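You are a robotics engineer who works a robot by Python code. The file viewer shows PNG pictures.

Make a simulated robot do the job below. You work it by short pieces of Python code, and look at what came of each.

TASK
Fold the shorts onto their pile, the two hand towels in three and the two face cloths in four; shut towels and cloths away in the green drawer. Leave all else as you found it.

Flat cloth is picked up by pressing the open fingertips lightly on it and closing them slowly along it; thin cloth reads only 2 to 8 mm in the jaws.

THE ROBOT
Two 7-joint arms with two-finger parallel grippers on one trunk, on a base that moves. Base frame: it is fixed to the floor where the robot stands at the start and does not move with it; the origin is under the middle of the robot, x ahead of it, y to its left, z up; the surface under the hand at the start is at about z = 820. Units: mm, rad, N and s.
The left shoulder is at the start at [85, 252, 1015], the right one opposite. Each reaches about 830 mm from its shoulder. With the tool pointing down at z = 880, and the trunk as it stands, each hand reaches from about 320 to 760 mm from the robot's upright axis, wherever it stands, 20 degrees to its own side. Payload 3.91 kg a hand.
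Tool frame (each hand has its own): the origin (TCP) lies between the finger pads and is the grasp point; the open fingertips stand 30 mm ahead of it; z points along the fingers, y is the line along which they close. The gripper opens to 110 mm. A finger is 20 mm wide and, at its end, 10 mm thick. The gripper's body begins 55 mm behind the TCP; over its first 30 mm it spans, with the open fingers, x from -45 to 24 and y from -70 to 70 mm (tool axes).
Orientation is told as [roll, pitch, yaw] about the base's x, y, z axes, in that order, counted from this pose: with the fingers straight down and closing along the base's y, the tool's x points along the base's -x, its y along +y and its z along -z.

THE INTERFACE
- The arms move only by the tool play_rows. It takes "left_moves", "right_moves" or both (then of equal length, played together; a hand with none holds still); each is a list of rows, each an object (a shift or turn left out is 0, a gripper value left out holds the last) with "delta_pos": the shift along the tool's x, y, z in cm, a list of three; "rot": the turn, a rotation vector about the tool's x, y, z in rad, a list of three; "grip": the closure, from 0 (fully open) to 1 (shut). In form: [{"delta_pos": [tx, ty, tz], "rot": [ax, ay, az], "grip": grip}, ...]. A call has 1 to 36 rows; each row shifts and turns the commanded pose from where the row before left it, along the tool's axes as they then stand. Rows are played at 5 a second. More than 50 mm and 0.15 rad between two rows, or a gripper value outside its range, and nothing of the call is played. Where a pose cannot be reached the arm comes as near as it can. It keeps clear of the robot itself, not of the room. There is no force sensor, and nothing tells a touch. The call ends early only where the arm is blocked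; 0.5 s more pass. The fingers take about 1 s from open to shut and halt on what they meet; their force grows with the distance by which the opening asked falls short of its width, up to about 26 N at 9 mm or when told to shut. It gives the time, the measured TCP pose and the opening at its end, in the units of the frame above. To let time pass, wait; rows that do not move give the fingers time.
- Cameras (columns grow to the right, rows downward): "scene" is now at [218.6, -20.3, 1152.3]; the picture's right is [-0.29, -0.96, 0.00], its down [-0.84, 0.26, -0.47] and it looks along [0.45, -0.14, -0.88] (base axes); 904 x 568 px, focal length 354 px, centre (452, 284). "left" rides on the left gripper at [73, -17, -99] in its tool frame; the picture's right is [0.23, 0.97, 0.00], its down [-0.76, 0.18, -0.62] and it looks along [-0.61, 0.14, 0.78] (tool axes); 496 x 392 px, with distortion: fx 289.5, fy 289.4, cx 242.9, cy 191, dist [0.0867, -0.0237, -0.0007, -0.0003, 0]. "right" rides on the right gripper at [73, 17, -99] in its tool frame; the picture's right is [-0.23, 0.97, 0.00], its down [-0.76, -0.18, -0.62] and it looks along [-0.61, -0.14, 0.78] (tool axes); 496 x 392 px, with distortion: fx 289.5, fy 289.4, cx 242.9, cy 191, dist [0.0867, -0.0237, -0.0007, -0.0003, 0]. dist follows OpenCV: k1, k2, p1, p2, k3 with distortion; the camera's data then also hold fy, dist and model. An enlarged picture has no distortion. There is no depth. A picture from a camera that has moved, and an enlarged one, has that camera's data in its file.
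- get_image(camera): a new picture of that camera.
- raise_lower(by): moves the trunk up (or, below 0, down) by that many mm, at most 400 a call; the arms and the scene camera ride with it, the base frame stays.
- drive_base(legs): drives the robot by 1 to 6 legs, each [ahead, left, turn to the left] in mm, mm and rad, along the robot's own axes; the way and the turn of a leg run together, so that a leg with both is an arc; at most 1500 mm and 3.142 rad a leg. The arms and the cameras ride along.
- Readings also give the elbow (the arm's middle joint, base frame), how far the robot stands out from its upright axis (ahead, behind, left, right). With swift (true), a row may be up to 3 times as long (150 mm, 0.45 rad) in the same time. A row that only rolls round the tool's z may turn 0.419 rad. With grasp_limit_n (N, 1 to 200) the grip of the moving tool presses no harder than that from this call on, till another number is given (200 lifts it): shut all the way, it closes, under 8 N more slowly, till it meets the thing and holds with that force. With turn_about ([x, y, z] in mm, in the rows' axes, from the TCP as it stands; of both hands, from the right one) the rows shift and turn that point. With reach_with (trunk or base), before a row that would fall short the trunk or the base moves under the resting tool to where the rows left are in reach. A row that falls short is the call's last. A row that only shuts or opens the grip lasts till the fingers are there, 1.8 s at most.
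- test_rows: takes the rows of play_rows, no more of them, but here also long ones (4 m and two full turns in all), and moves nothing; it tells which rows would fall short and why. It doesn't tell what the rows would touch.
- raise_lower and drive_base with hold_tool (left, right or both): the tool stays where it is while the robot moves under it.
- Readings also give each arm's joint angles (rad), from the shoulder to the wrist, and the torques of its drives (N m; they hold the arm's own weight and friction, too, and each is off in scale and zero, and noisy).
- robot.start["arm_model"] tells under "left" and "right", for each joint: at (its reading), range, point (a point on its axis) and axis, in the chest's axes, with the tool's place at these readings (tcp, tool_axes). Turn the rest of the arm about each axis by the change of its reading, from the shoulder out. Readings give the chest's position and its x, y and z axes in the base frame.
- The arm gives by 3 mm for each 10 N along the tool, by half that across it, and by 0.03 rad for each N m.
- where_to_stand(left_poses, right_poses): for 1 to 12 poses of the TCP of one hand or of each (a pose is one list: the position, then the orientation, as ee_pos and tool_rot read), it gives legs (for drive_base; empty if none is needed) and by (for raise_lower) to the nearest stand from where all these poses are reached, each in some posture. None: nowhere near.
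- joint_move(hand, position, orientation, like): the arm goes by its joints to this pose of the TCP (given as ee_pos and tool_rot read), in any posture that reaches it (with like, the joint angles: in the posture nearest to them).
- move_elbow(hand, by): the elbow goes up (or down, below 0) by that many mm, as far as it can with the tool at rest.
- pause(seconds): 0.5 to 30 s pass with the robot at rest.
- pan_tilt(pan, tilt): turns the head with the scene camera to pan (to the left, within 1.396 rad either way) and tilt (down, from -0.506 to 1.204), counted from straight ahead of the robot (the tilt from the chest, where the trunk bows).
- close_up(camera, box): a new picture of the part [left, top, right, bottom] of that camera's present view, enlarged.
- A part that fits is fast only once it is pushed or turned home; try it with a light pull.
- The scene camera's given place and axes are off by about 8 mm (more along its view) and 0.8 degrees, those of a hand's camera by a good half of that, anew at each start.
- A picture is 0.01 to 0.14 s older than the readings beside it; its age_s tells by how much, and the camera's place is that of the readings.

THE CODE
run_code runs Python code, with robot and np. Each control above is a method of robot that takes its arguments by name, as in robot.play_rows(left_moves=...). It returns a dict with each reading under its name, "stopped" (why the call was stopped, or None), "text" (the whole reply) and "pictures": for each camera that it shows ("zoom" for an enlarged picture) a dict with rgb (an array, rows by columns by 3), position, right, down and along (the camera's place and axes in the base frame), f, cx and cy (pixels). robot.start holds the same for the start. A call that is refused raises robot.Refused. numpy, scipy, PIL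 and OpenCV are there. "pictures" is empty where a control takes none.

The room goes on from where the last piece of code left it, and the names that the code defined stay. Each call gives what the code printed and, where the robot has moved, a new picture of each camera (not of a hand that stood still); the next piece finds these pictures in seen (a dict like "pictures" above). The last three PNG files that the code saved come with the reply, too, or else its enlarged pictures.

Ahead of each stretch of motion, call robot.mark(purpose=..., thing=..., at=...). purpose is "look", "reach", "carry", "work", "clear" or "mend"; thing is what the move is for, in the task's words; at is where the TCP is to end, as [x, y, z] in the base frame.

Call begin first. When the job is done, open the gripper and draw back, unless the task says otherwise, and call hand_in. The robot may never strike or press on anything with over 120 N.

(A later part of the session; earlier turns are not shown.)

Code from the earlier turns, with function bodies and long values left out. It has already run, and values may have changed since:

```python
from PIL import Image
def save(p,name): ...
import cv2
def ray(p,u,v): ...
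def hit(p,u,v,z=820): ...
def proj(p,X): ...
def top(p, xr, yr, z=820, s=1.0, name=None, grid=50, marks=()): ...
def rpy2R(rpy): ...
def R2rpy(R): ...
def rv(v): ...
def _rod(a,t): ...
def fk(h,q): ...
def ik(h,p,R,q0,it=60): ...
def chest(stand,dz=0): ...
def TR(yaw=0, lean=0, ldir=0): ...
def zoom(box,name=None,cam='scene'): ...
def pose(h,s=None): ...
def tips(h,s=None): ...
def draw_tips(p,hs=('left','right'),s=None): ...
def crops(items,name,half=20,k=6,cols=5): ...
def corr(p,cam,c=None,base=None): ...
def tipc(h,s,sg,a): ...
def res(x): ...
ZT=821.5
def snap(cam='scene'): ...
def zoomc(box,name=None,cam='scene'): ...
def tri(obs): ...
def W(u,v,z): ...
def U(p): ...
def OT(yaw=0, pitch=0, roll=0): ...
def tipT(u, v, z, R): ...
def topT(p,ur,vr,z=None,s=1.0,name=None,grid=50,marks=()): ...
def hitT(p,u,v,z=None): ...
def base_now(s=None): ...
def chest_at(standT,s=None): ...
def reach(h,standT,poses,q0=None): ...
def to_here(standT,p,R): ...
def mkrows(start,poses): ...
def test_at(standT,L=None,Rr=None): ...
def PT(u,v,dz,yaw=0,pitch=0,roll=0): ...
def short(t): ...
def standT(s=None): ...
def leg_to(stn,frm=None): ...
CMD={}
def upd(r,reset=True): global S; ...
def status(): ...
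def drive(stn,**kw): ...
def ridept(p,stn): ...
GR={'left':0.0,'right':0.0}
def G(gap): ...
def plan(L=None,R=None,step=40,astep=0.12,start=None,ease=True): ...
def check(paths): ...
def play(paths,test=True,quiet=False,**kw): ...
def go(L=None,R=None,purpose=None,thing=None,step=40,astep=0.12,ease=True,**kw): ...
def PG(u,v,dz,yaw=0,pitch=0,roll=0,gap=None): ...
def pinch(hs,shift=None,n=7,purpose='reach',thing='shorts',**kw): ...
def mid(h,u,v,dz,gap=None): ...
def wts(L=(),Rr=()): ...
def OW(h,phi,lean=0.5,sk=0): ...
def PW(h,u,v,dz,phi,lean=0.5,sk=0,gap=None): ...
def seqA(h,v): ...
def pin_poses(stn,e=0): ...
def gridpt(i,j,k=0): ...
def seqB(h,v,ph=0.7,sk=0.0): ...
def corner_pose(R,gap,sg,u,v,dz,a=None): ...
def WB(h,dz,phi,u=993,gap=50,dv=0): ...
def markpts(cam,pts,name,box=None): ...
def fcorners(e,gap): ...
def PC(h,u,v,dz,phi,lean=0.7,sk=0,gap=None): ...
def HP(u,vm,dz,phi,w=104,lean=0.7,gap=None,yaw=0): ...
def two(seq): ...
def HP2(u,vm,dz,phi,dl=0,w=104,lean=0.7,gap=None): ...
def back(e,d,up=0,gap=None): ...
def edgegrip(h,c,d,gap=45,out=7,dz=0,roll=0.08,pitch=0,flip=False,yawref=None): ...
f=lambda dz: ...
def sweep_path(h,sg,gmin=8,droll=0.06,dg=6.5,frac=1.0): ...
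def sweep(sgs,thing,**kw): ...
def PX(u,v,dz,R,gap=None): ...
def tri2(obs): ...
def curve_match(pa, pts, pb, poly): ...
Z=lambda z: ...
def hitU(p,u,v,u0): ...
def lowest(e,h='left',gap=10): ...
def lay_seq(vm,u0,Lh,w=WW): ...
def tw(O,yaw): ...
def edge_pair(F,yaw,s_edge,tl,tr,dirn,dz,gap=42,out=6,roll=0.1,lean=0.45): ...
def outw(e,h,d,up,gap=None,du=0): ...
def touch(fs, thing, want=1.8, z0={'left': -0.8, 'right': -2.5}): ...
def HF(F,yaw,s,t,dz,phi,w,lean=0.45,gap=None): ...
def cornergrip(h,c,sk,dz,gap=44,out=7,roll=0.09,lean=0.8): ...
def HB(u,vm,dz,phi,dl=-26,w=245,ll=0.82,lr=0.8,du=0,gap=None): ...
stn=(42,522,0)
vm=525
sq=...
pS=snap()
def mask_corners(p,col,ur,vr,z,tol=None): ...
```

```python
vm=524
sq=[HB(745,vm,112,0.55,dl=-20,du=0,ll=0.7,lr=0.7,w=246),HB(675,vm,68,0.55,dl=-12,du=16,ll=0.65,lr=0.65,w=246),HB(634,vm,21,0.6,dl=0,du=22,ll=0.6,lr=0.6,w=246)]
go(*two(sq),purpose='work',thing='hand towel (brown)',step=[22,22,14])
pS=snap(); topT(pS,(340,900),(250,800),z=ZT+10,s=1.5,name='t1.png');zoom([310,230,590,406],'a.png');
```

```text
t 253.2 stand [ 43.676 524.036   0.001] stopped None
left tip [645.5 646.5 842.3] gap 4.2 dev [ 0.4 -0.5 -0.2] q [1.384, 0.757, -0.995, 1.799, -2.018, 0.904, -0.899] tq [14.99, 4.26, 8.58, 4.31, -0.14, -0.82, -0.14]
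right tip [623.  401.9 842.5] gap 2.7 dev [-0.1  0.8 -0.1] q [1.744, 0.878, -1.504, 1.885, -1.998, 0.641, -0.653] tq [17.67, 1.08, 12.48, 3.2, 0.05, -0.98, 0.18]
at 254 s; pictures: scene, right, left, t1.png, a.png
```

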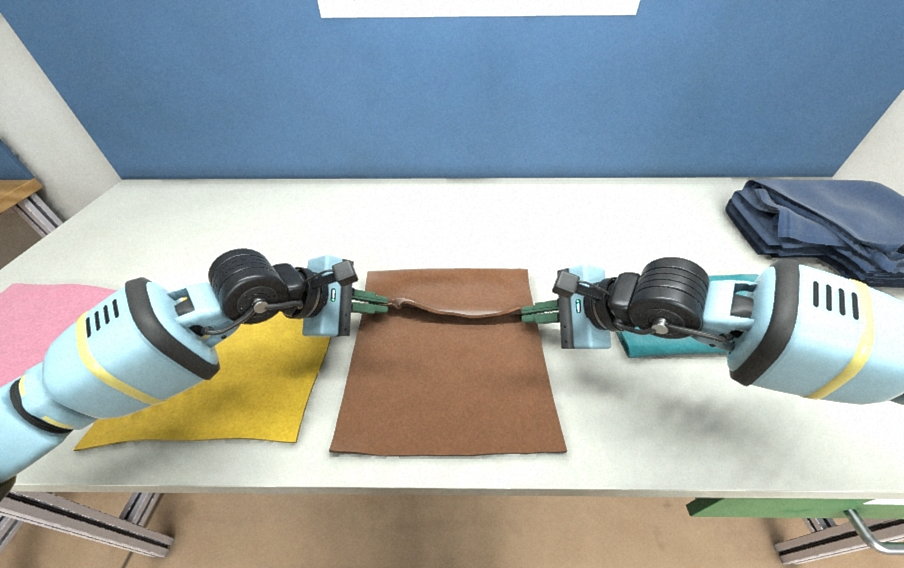

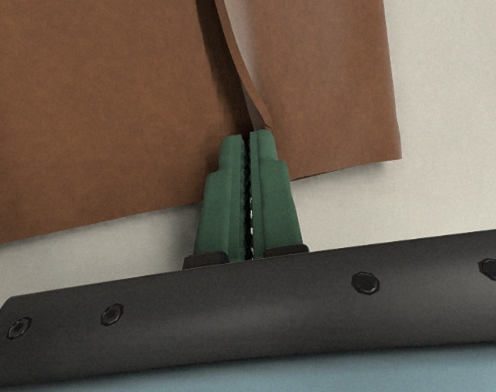

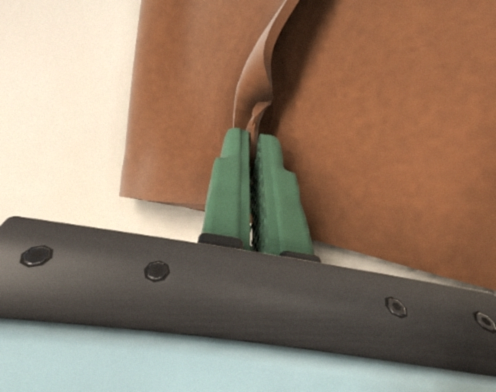

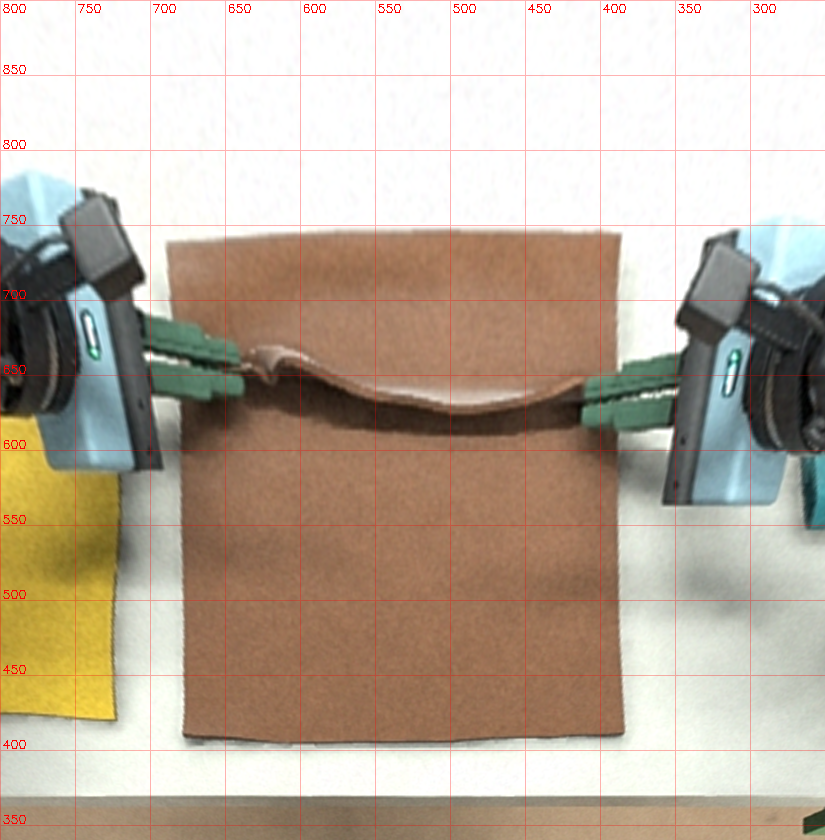

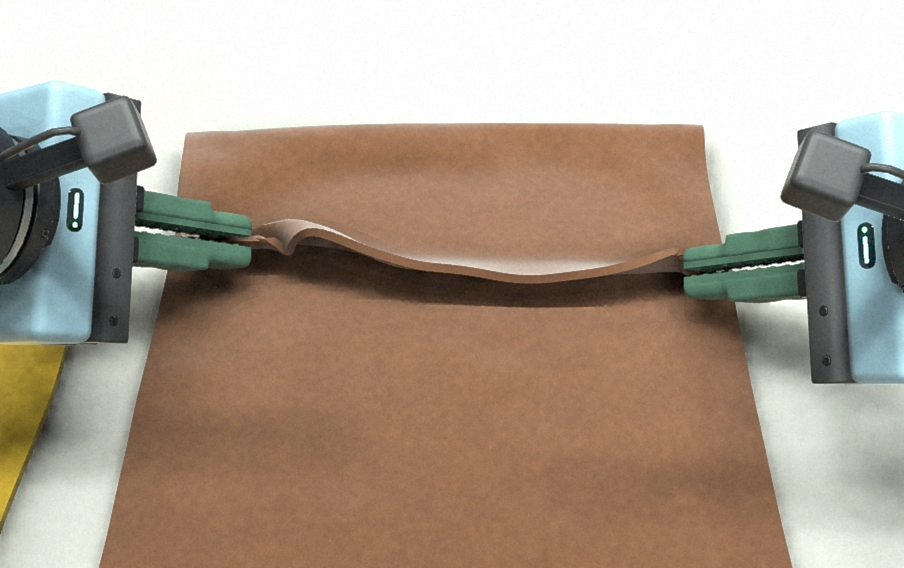

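```python
a=HB(623,vm,21,0.6,dl=0,du=24,ll=0.6,lr=0.6,w=246); b=HB(616,vm,23,0.55,dl=0,du=24,ll=0.6,lr=0.6,w=246,gap=24)
F=tw((411,531.5),0.008)
ep,sgs=edge_pair(F,0.008,0,135,-135,1,22)
L=[a[0],b[0],outw(b[0],'left',52,16,28,-12),PC('left',520,715,70,0.3,0.5,0,42),ep[0]]
Rr=[a[1],b[1],outw(b[1],'right',38,18,28,-8),PC('right',520,360,75,0.3,0.5,0,42),ep[1]]
go(L,Rr,purpose='reach',thing='hand towel (brown)',step=[8,8,16,35,30])
e0,_=edge_pair(F,0.008,0,135,-135,1,0)
pS=snap(); topT(pS,(340,900),(250,800),z=ZT+8,s=1.5,name='t1.png')
markpts('left',fcorners(e0[0],42),'a.png',[110,30,410,267]);markpts('right',fcorners(e0[1],42),'b.png',[110,30,410,267]);
```

```text
t 257.0 stand [ 43.676 524.036   0.001] stopped None
left tip [425.  656.9 849. ] gap 41.7 dev [ 0.5 -0.6 -1. ] q [1.401, 0.965, -1.054, 2.365, -1.836, 1.321, -0.312] tq [10.42, 4.27, 7.23, 3.56, -0.04, -0.68, -0.12]
right tip [426.1 406.9 849.8] gap 42.6 dev [-0.4  1.3 -0.1] q [1.861, 0.962, -1.564, 2.344, -1.784, 1.073, -0.218] tq [13.91, 1.43, 10.77, 2.26, 0.11, -0.69, 0.09]
at 257 s; pictures: scene, right, left, t1.png, a.png, b.png
```

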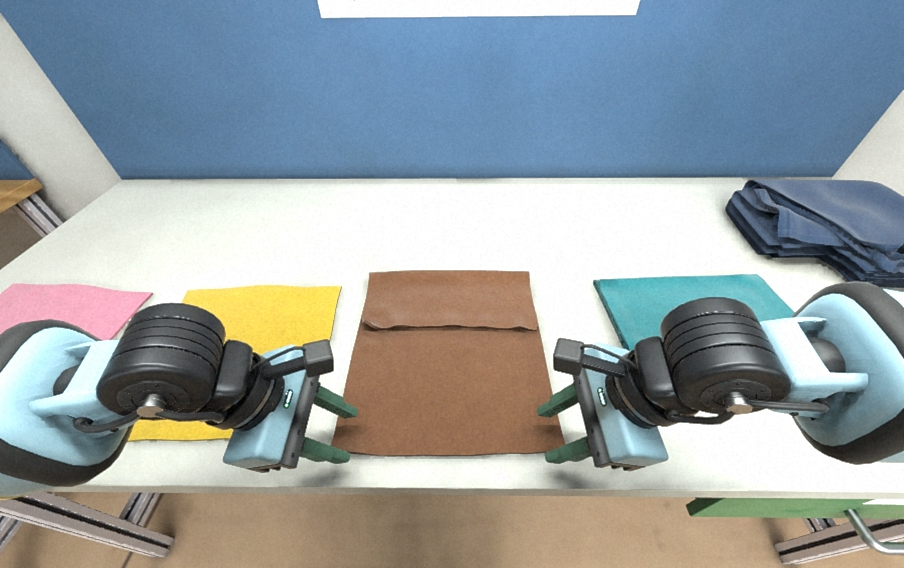

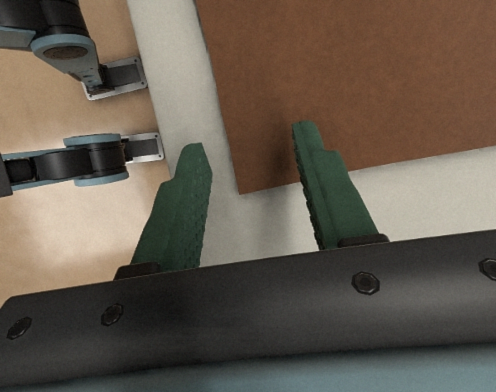

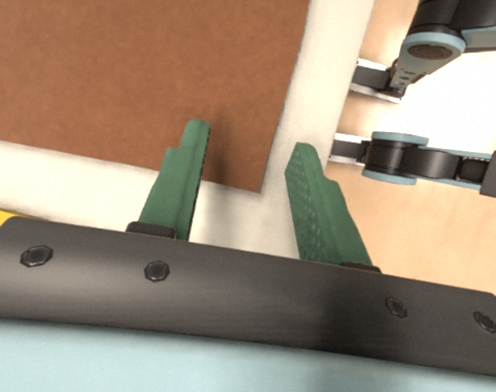

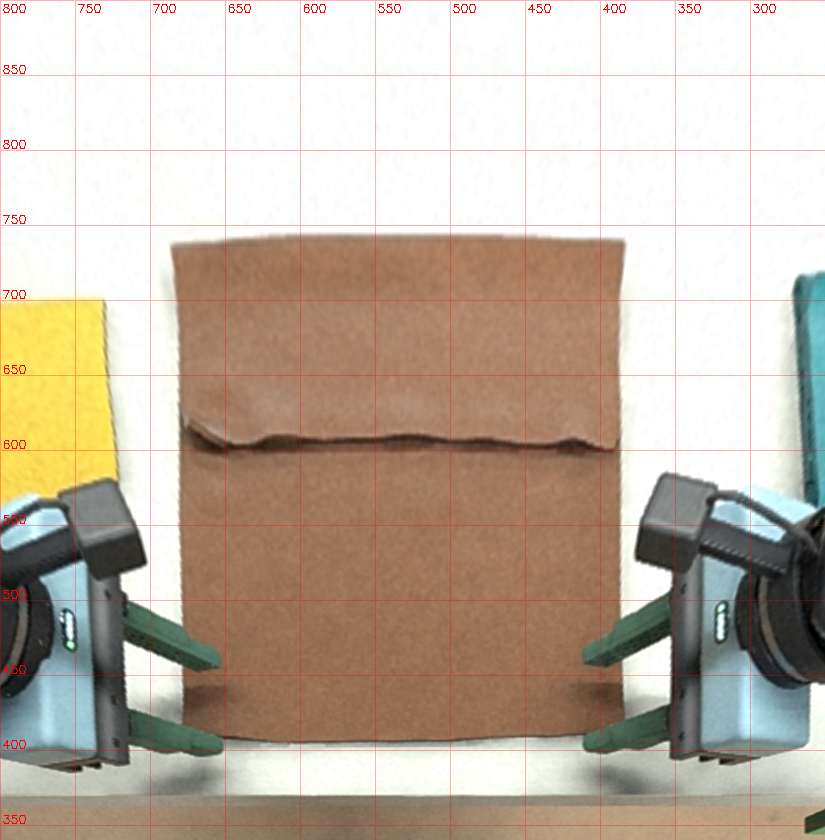

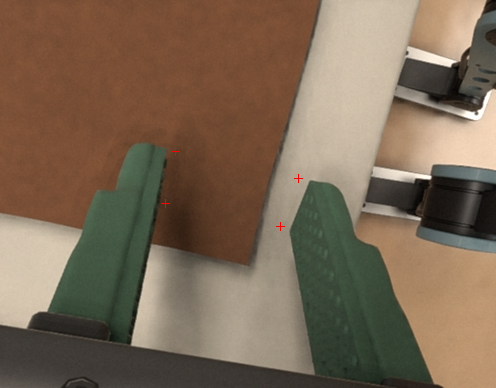

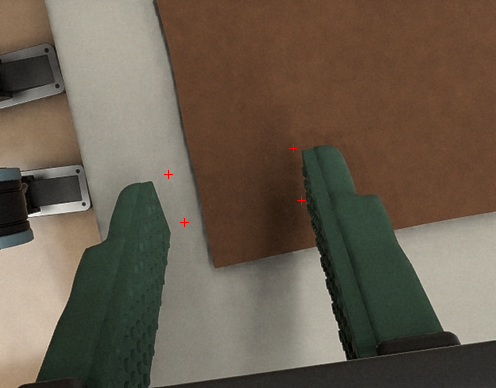

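```python
zoom([340,295,440,358],'c.png')
touch({'left':lambda dz:edge_pair(F,0.008,0,135,-135,1,dz,out=5)[0][0],'right':lambda dz:edge_pair(F,0.008,0,135,-135,1,dz,out=5)[0][1]},'hand towel (brown)',z0={'left':-3.0,'right':-3.0})
sweep(sgs,'hand towel (brown)',dg=9)
zoom([300,400,600,490],'a.png');
```

```text
give {'left': np.float64(2.0971145448828565), 'right': np.float64(1.5971145448828565)}
{'left': -3.0, 'right': -3.0}
t 264.6 stand [ 43.676 524.036   0.001] stopped None
left tip [443.3 656.6 826.8] gap 8.4 dev [ 1.1 -1.1  0.4] q [1.356, 0.953, -1.077, 2.32, -1.941, 1.267, -0.368] tq [10.08, 4.91, 5.75, 2.23, -0.34, -0.19, -0.1]
right tip [443.3 406.6 826.4] gap 4.5 dev [-0.8  0.8  0.1] q [1.801, 0.951, -1.581, 2.302, -1.899, 1.03, -0.239] tq [12.53, 1.43, 9.77, 2.58, 0.14, -0.39, 0.24]
at 265 s; pictures: scene, right, left, c.png, a.png
```

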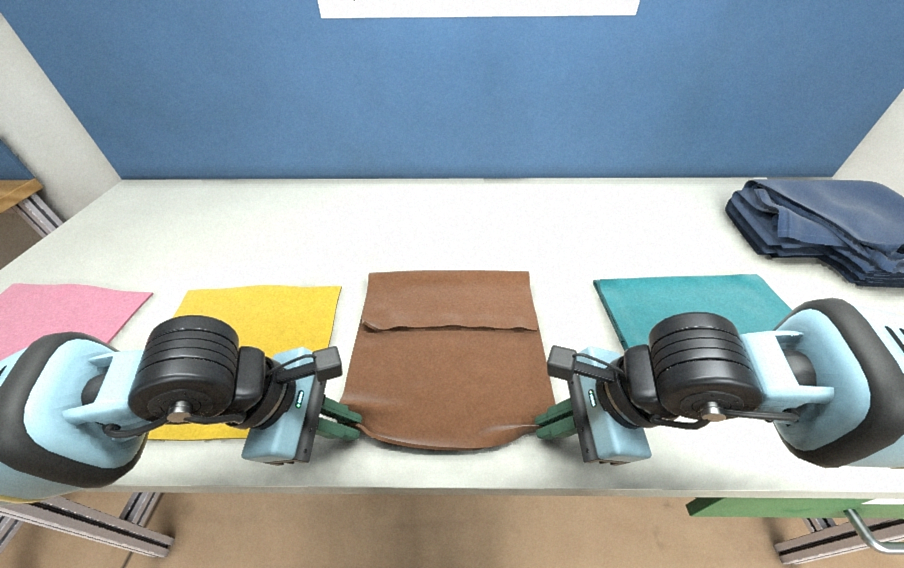

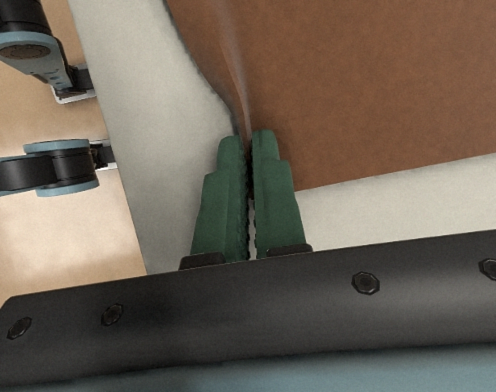

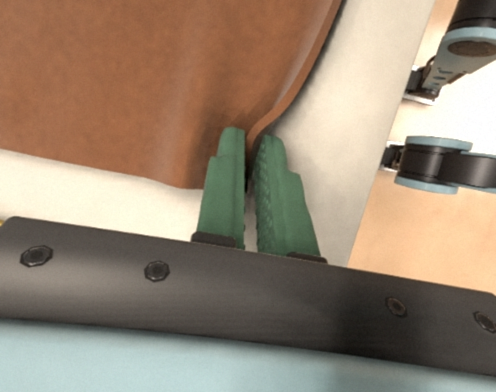

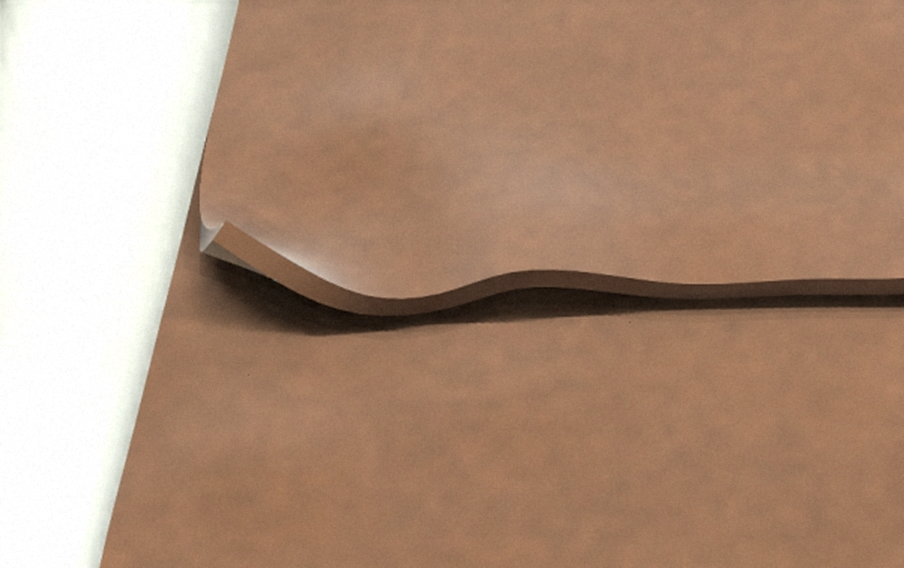

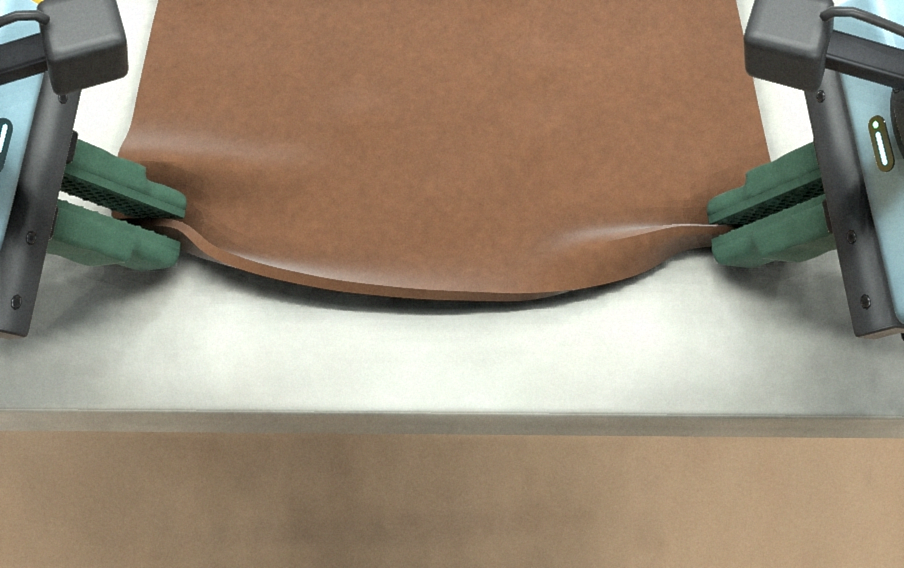

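```python
WP=250
sq=[HF(F,0.008,42,0,40,0.15,WP+1),HF(F,0.008,85,0,102,0.12,WP+4)]
go(*two(sq),purpose='work',thing='hand towel (brown)',step=[14,24])
zoom([130,60,390,265],'a.png','left');zoom([130,60,390,265],'b.png','right');zoom([310,300,590,420],'c.png');
```

```text
t 266.4 stand [ 43.676 524.036   0.001] stopped None
left tip [495.7 658.5 922.7] gap 3.0 dev [ 0.7 -0.6 -0.8] q [1.59, 0.853, -0.958, 2.147, -1.651, 1.466, -0.412] tq [13.54, 3.03, 7.87, 1.85, -0.13, -0.64, 0.01]
right tip [497.  406.8 923.6] gap 4.5 dev [-0.   1.6  0.1] q [1.995, 0.888, -1.445, 2.126, -1.529, 1.187, -0.379] tq [16.69, 0.12, 11.71, 0.01, 0.26, -0.55, 0.15]
at 267 s; pictures: scene, right, left, a.png, b.png, c.png
```

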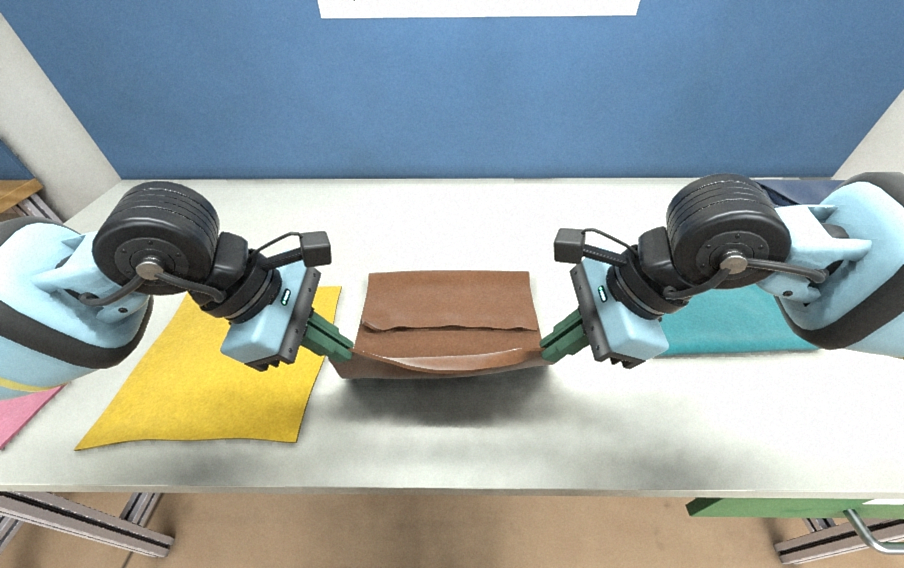

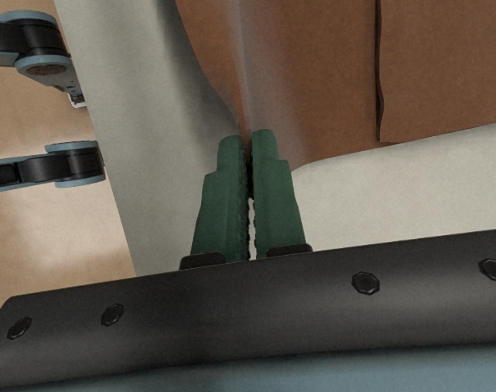

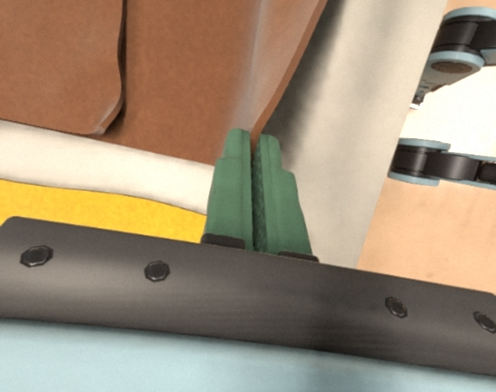

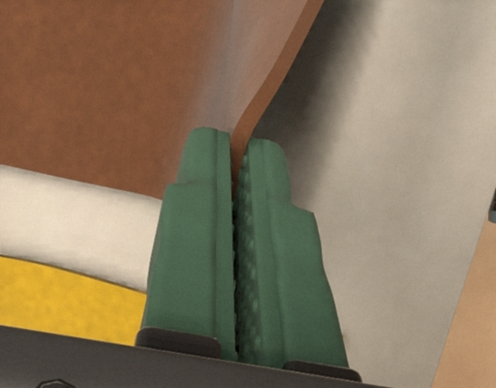

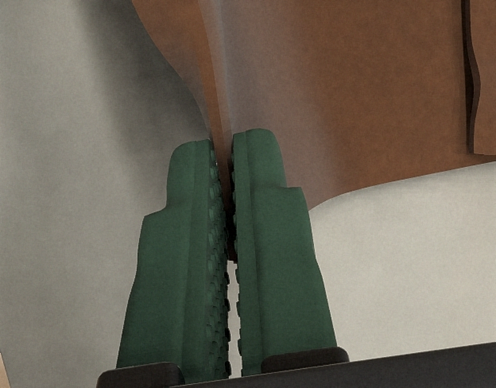

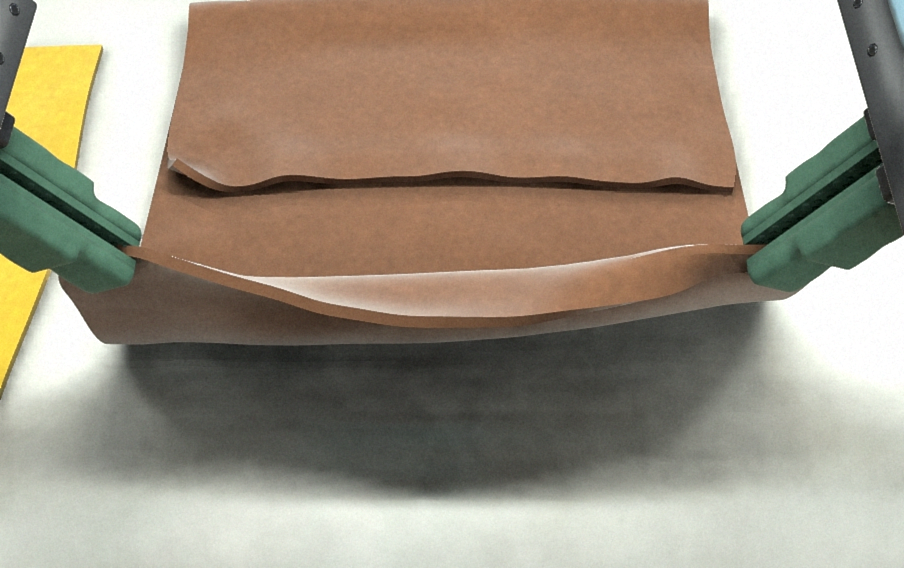

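```python
def HF2(F,yaw,s,ds,dz,phi,w,lean=0.45,gap=None,t=0):
    a=HF(F,yaw,s+ds/2,t,dz,phi,w,lean,gap)[0]; b=HF(F,yaw,s-ds/2,t,dz,phi,w,lean,gap)[1]; return [a,b]
sq=[HF2(F,0.008,165,4,126,0.0,WP+4),HF2(F,0.008,248,10,92,-0.08,WP+4),HF2(F,0.008,292,14,29,-0.14,WP+4)]
go(*two(sq),purpose='work',thing='hand towel (brown)',step=[24,24,16])
pS=snap(); topT(pS,(450,850),(250,800),z=ZT+14,s=1.5,name='t1.png');zoom([310,230,590,406],'a.png');
```

```text
t 270.1 stand [ 43.676 524.036   0.001] stopped None
left tip [709.8 660.5 850.2] gap 3.0 dev [ 0.7 -0.4 -0.3] q [1.829, 0.241, -1.07, 0.634, -1.595, 1.595, -1.19] tq [21.33, 0.45, 4.56, 3.23, 0.43, -0.05, -0.04]
right tip [697.3 408.2 850.5] gap 4.5 dev [ 0.1  1.3 -0. ] q [1.923, 0.29, -1.433, 0.752, -1.272, 1.452, -1.133] tq [25.08, 0.12, 9.14, 2.24, 0.59, -0.21, 0.31]
at 270 s; pictures: scene, right, left, t1.png, a.png
```

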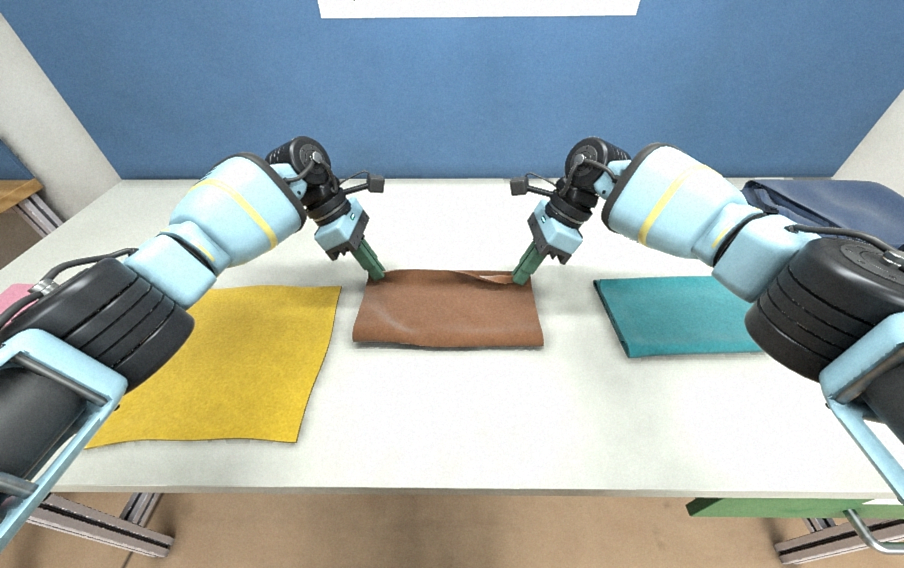

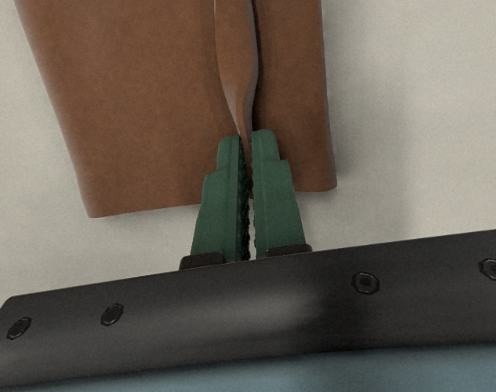

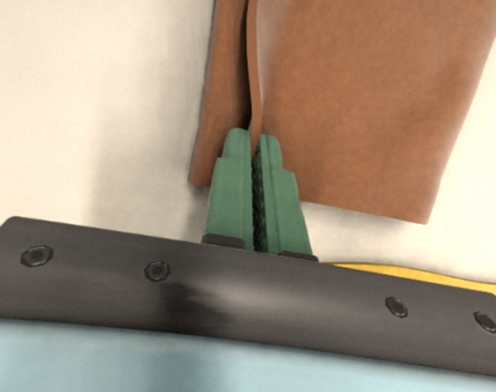

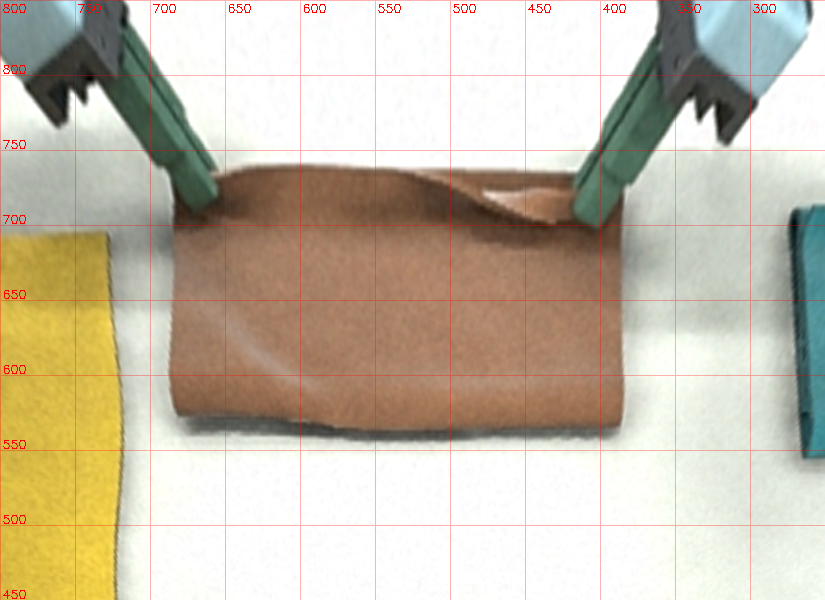

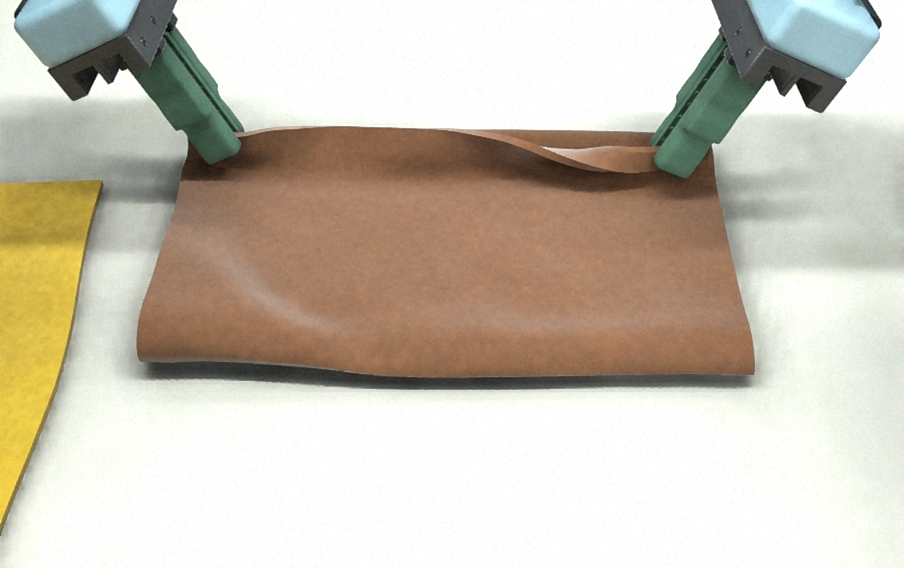

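```python
status()
print(CMD, GR)
p=snap('scene')
```

```text
t 270.1 stand [ 43.676 524.036   0.001] stopped None
left tip [709.8 660.5 850.2] gap 3.0 dev [ 0.7 -0.4 -0.3] q [1.829, 0.241, -1.07, 0.634, -1.595, 1.595, -1.19] tq [21.33, 0.45, 4.56, 3.23, 0.43, -0.05, -0.04]
right tip [697.3 408.2 850.5] gap 4.5 dev [ 0.1  1.3 -0. ] q [1.923, 0.29, -1.433, 0.752, -1.272, 1.452, -1.133] tq [25.08, 0.12, 9.14, 2.24, 0.59, -0.21, 0.31]
{'left': (array([671.659, 714.815, 877.249]), array([[ 0.121, -0.988, -0.096],
       [-0.894, -0.066, -0.442],
       [ 0.431,  0.14 , -0.892]])), 'right': (array([676.442, 434.408, 877.249]), array([[ 0.   ,  0.988, -0.154],
       [ 0.902,  0.066,  0.426],
       [ 0.431, -0.14 , -0.892]]))} {'left': np.float64(1.0), 'right': np.float64(1.0)}
at 270 s; pictures: none, as the robot has not moved
```

```python
p=snap('scene'); save(p,'s.png')
topT(p,(480,820),(330,760),z=ZT+15,s=2,name='t.png')
F=tw((411,531.5),0.008); yaw=0.008; WP=250
print([ (U(e[0]+e[1]@np.array([0,0,30]))).round(1) for e in CMD.values()])
```

```text
[array([709. , 660.9, 850.5]), array([697. , 406.8, 850.5])]
at 270 s; pictures: s.png, t.png
```

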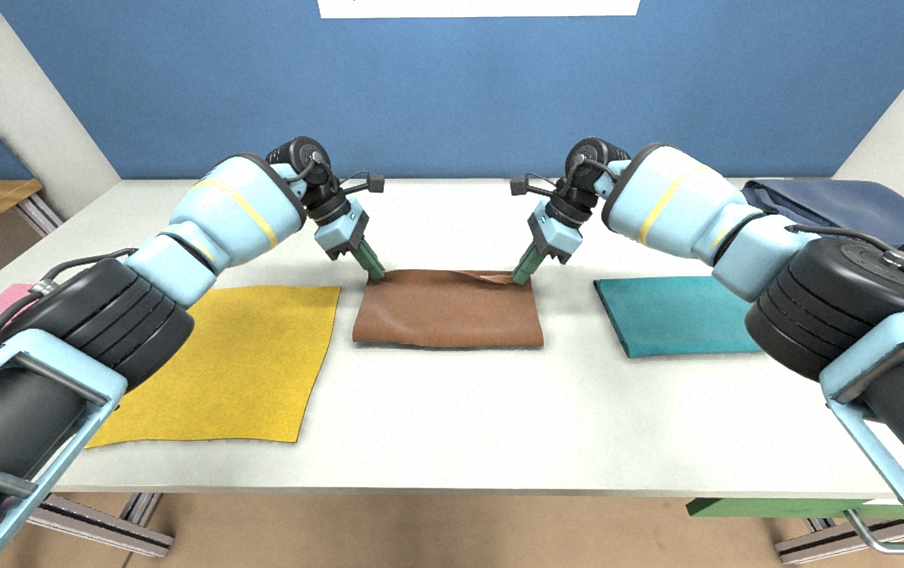

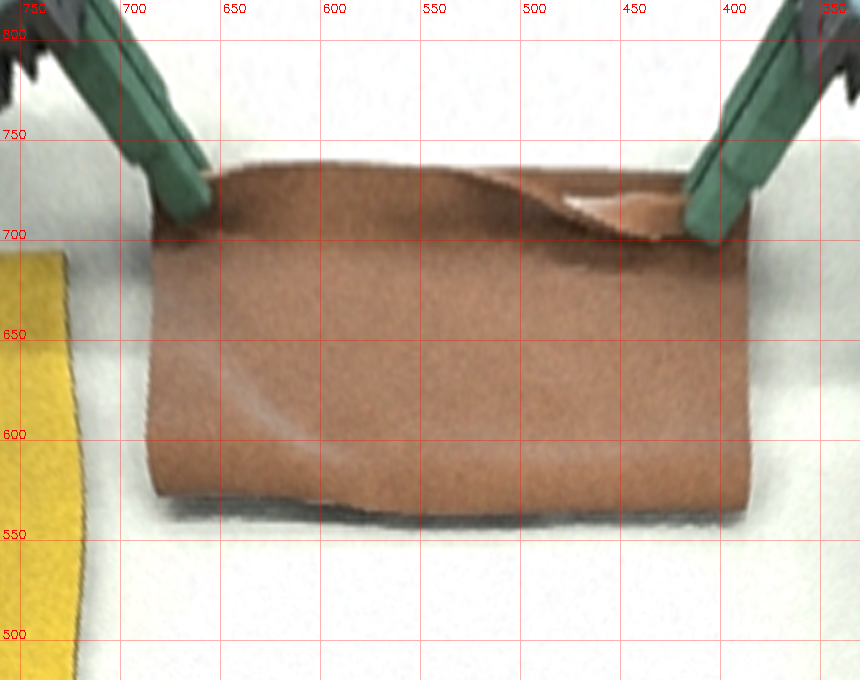

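```python
a=snap('left'); b=snap('right')
Image.fromarray(np.hstack([a['rgb'],b['rgb']])).resize((1488,588),Image.LANCZOS).save('h.png')
zoom([340,220,570,365],'z.png')
s=292
seq=[HF2(F,yaw,s+14,12,29,-0.0,WP+5,0.45,30,t=2),HF2(F,yaw,s+36,6,40,0.15,WP+12,0.45,40,t=2),HF(F,yaw,290,0,130,0.25,WP+170,0.45,45)]
print(check(plan(*two(seq),step=[7,12,35])))
print([lowest(e[0],'left',40) for e in seq])
```

```text
every row is in reach
[array([ 24.7,  86. , 154.9, 162.1]), array([ 31.5,  85.9, 166.8, 170.9]), array([118.9, 167.9, 255.5, 256.9])]
at 270 s; pictures: scene, h.png, z.png
```

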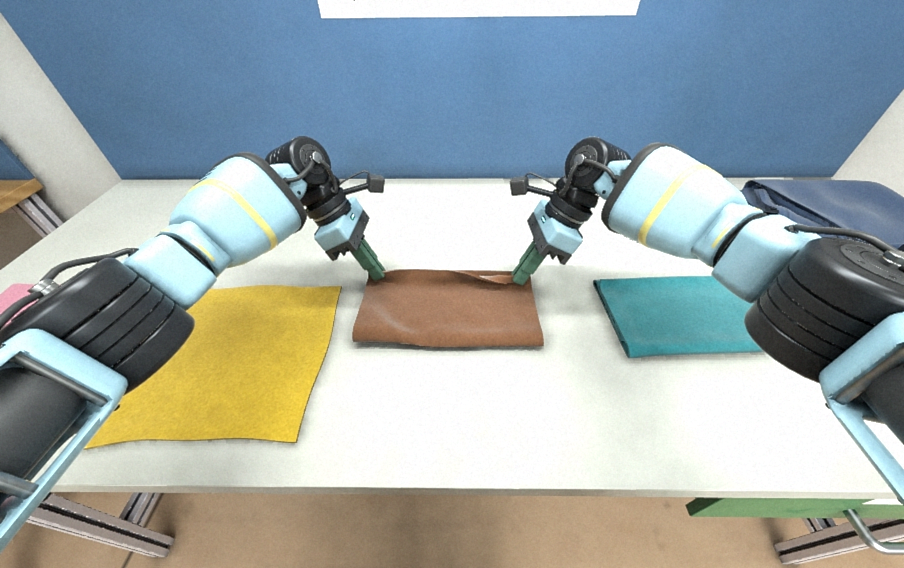

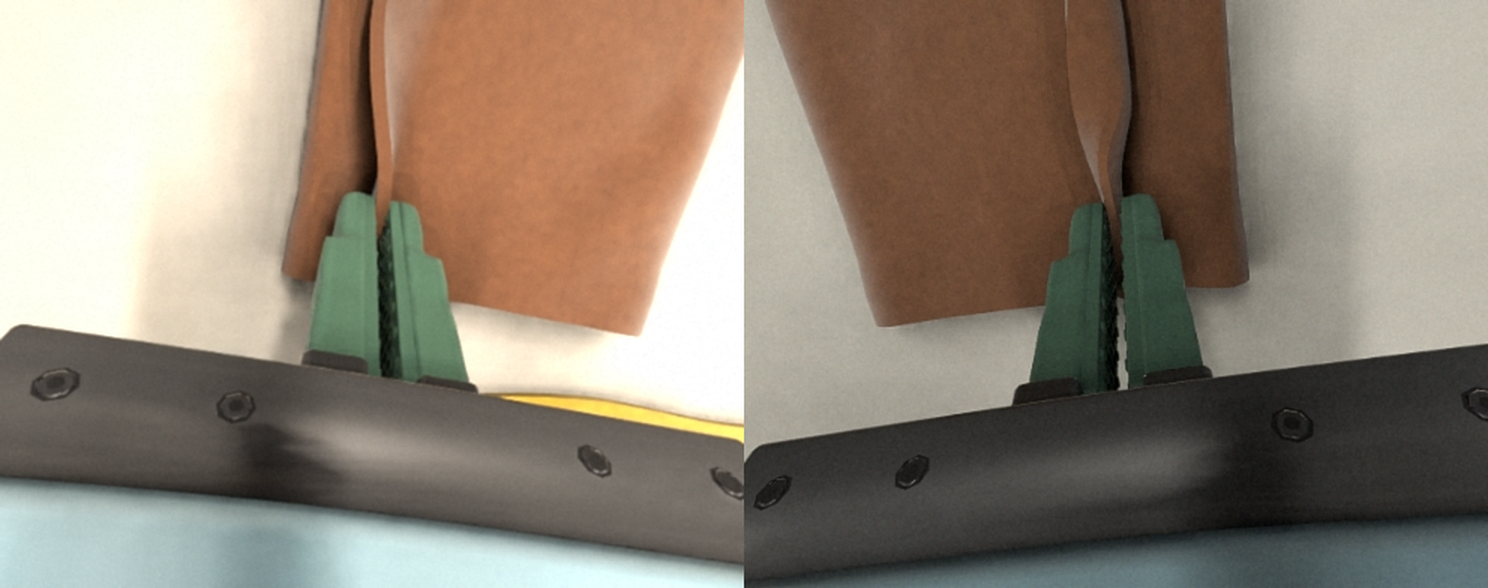

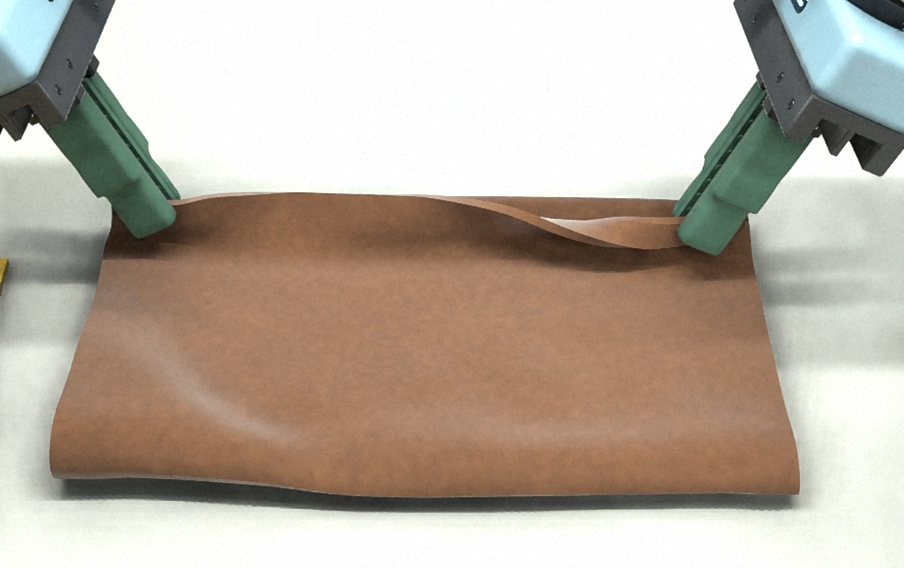

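```python
seq=[HF2(F,yaw,s+14,8,29,-0.05,WP+5,0.45,30,t=2),HF2(F,yaw,s+37,0,38,0.1,WP+12,0.45,40,t=2),HF(F,yaw,s+25,0,75,0.1,WP+30,0.45,42),HF(F,yaw,265,0,100,0.0,WP+40,0.45,42)]
go(*two(seq),purpose='clear',thing='brown hand towel',step=[7,11,25,35])
p=snap('scene'); zoom([340,220,570,365],'z.png'); topT(p,(480,820),(330,760),z=ZT+15,s=2,name='t.png')
```

```text
t 272.8 stand [ 43.676 524.036   0.001] stopped None
left tip [675.4 678.7 921.6] gap 42.3 dev [0.4 0.1 0.1] q [1.812, 0.513, -1.031, 1.211, -1.576, 1.585, -0.922] tq [20.21, 1.05, 7.23, 2.95, 0.24, -0.31, -0.07]
right tip [676.9 389.5 921.2] gap 41.7 dev [-0.3  0.9 -0.3] q [2.028, 0.517, -1.445, 1.175, -1.288, 1.379, -0.949] tq [22.64, -0.46, 11.96, 1.45, 0.53, -0.42, 0.18]
at 273 s; pictures: scene, right, left, z.png, t.png
```

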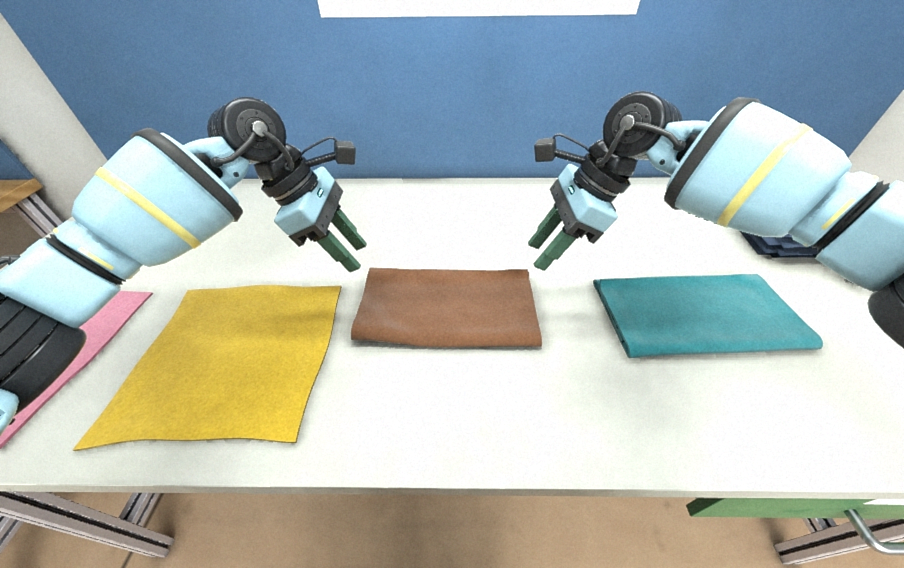

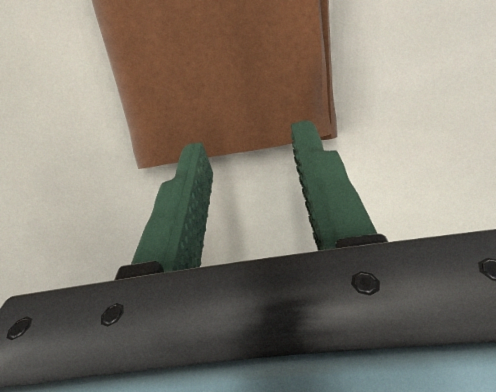

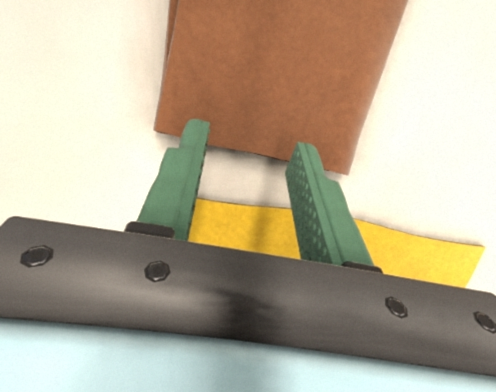

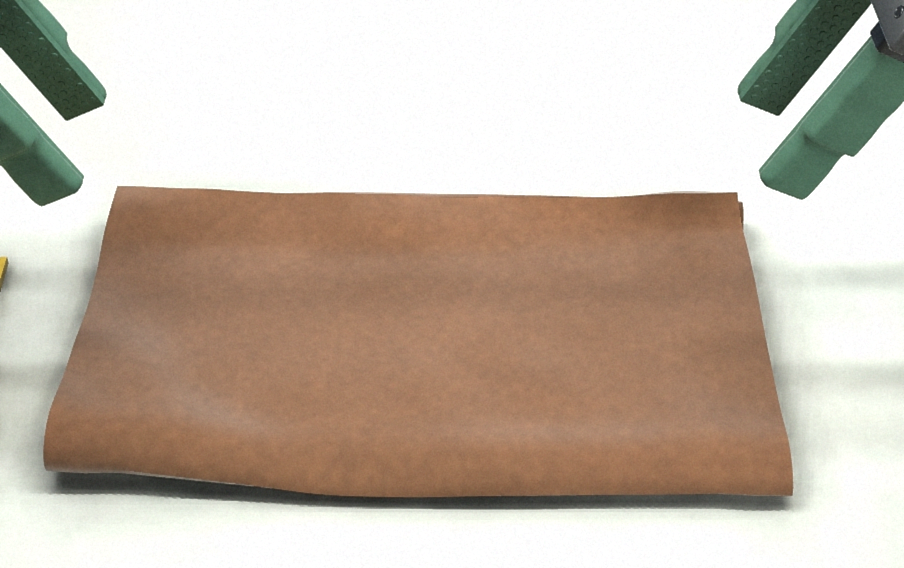

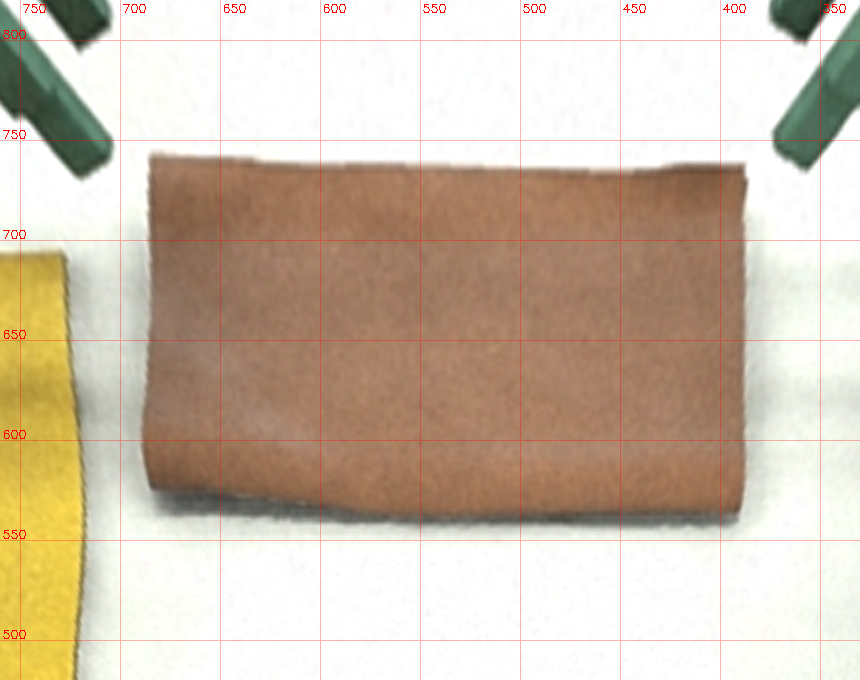

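```python
status()
p=snap('scene'); topT(p,(380,760),(660,1100),z=ZT+3,s=2,name='t.png')
print(mask_corners(p,'yellow',(380,760),(660,1100),ZT+3))
```

```text
t 272.8 stand [ 43.676 524.036   0.001] stopped None
left tip [675.4 678.7 921.6] gap 42.3 dev [0.4 0.1 0.1] q [1.812, 0.513, -1.031, 1.211, -1.576, 1.585, -0.922] tq [20.21, 1.05, 7.23, 2.95, 0.24, -0.31, -0.07]
right tip [676.9 389.5 921.2] gap 41.7 dev [-0.3  0.9 -0.3] q [2.028, 0.517, -1.445, 1.175, -1.288, 1.379, -0.949] tq [22.64, -0.46, 11.96, 1.45, 0.53, -0.42, 0.18]
{'NL': array([ 412.5, 1008. ]), 'NR': array([423. , 725.5]), 'FL': array([ 696., 1014.]), 'FR': array([706.5, 736. ])}
at 273 s; pictures: t.png
```

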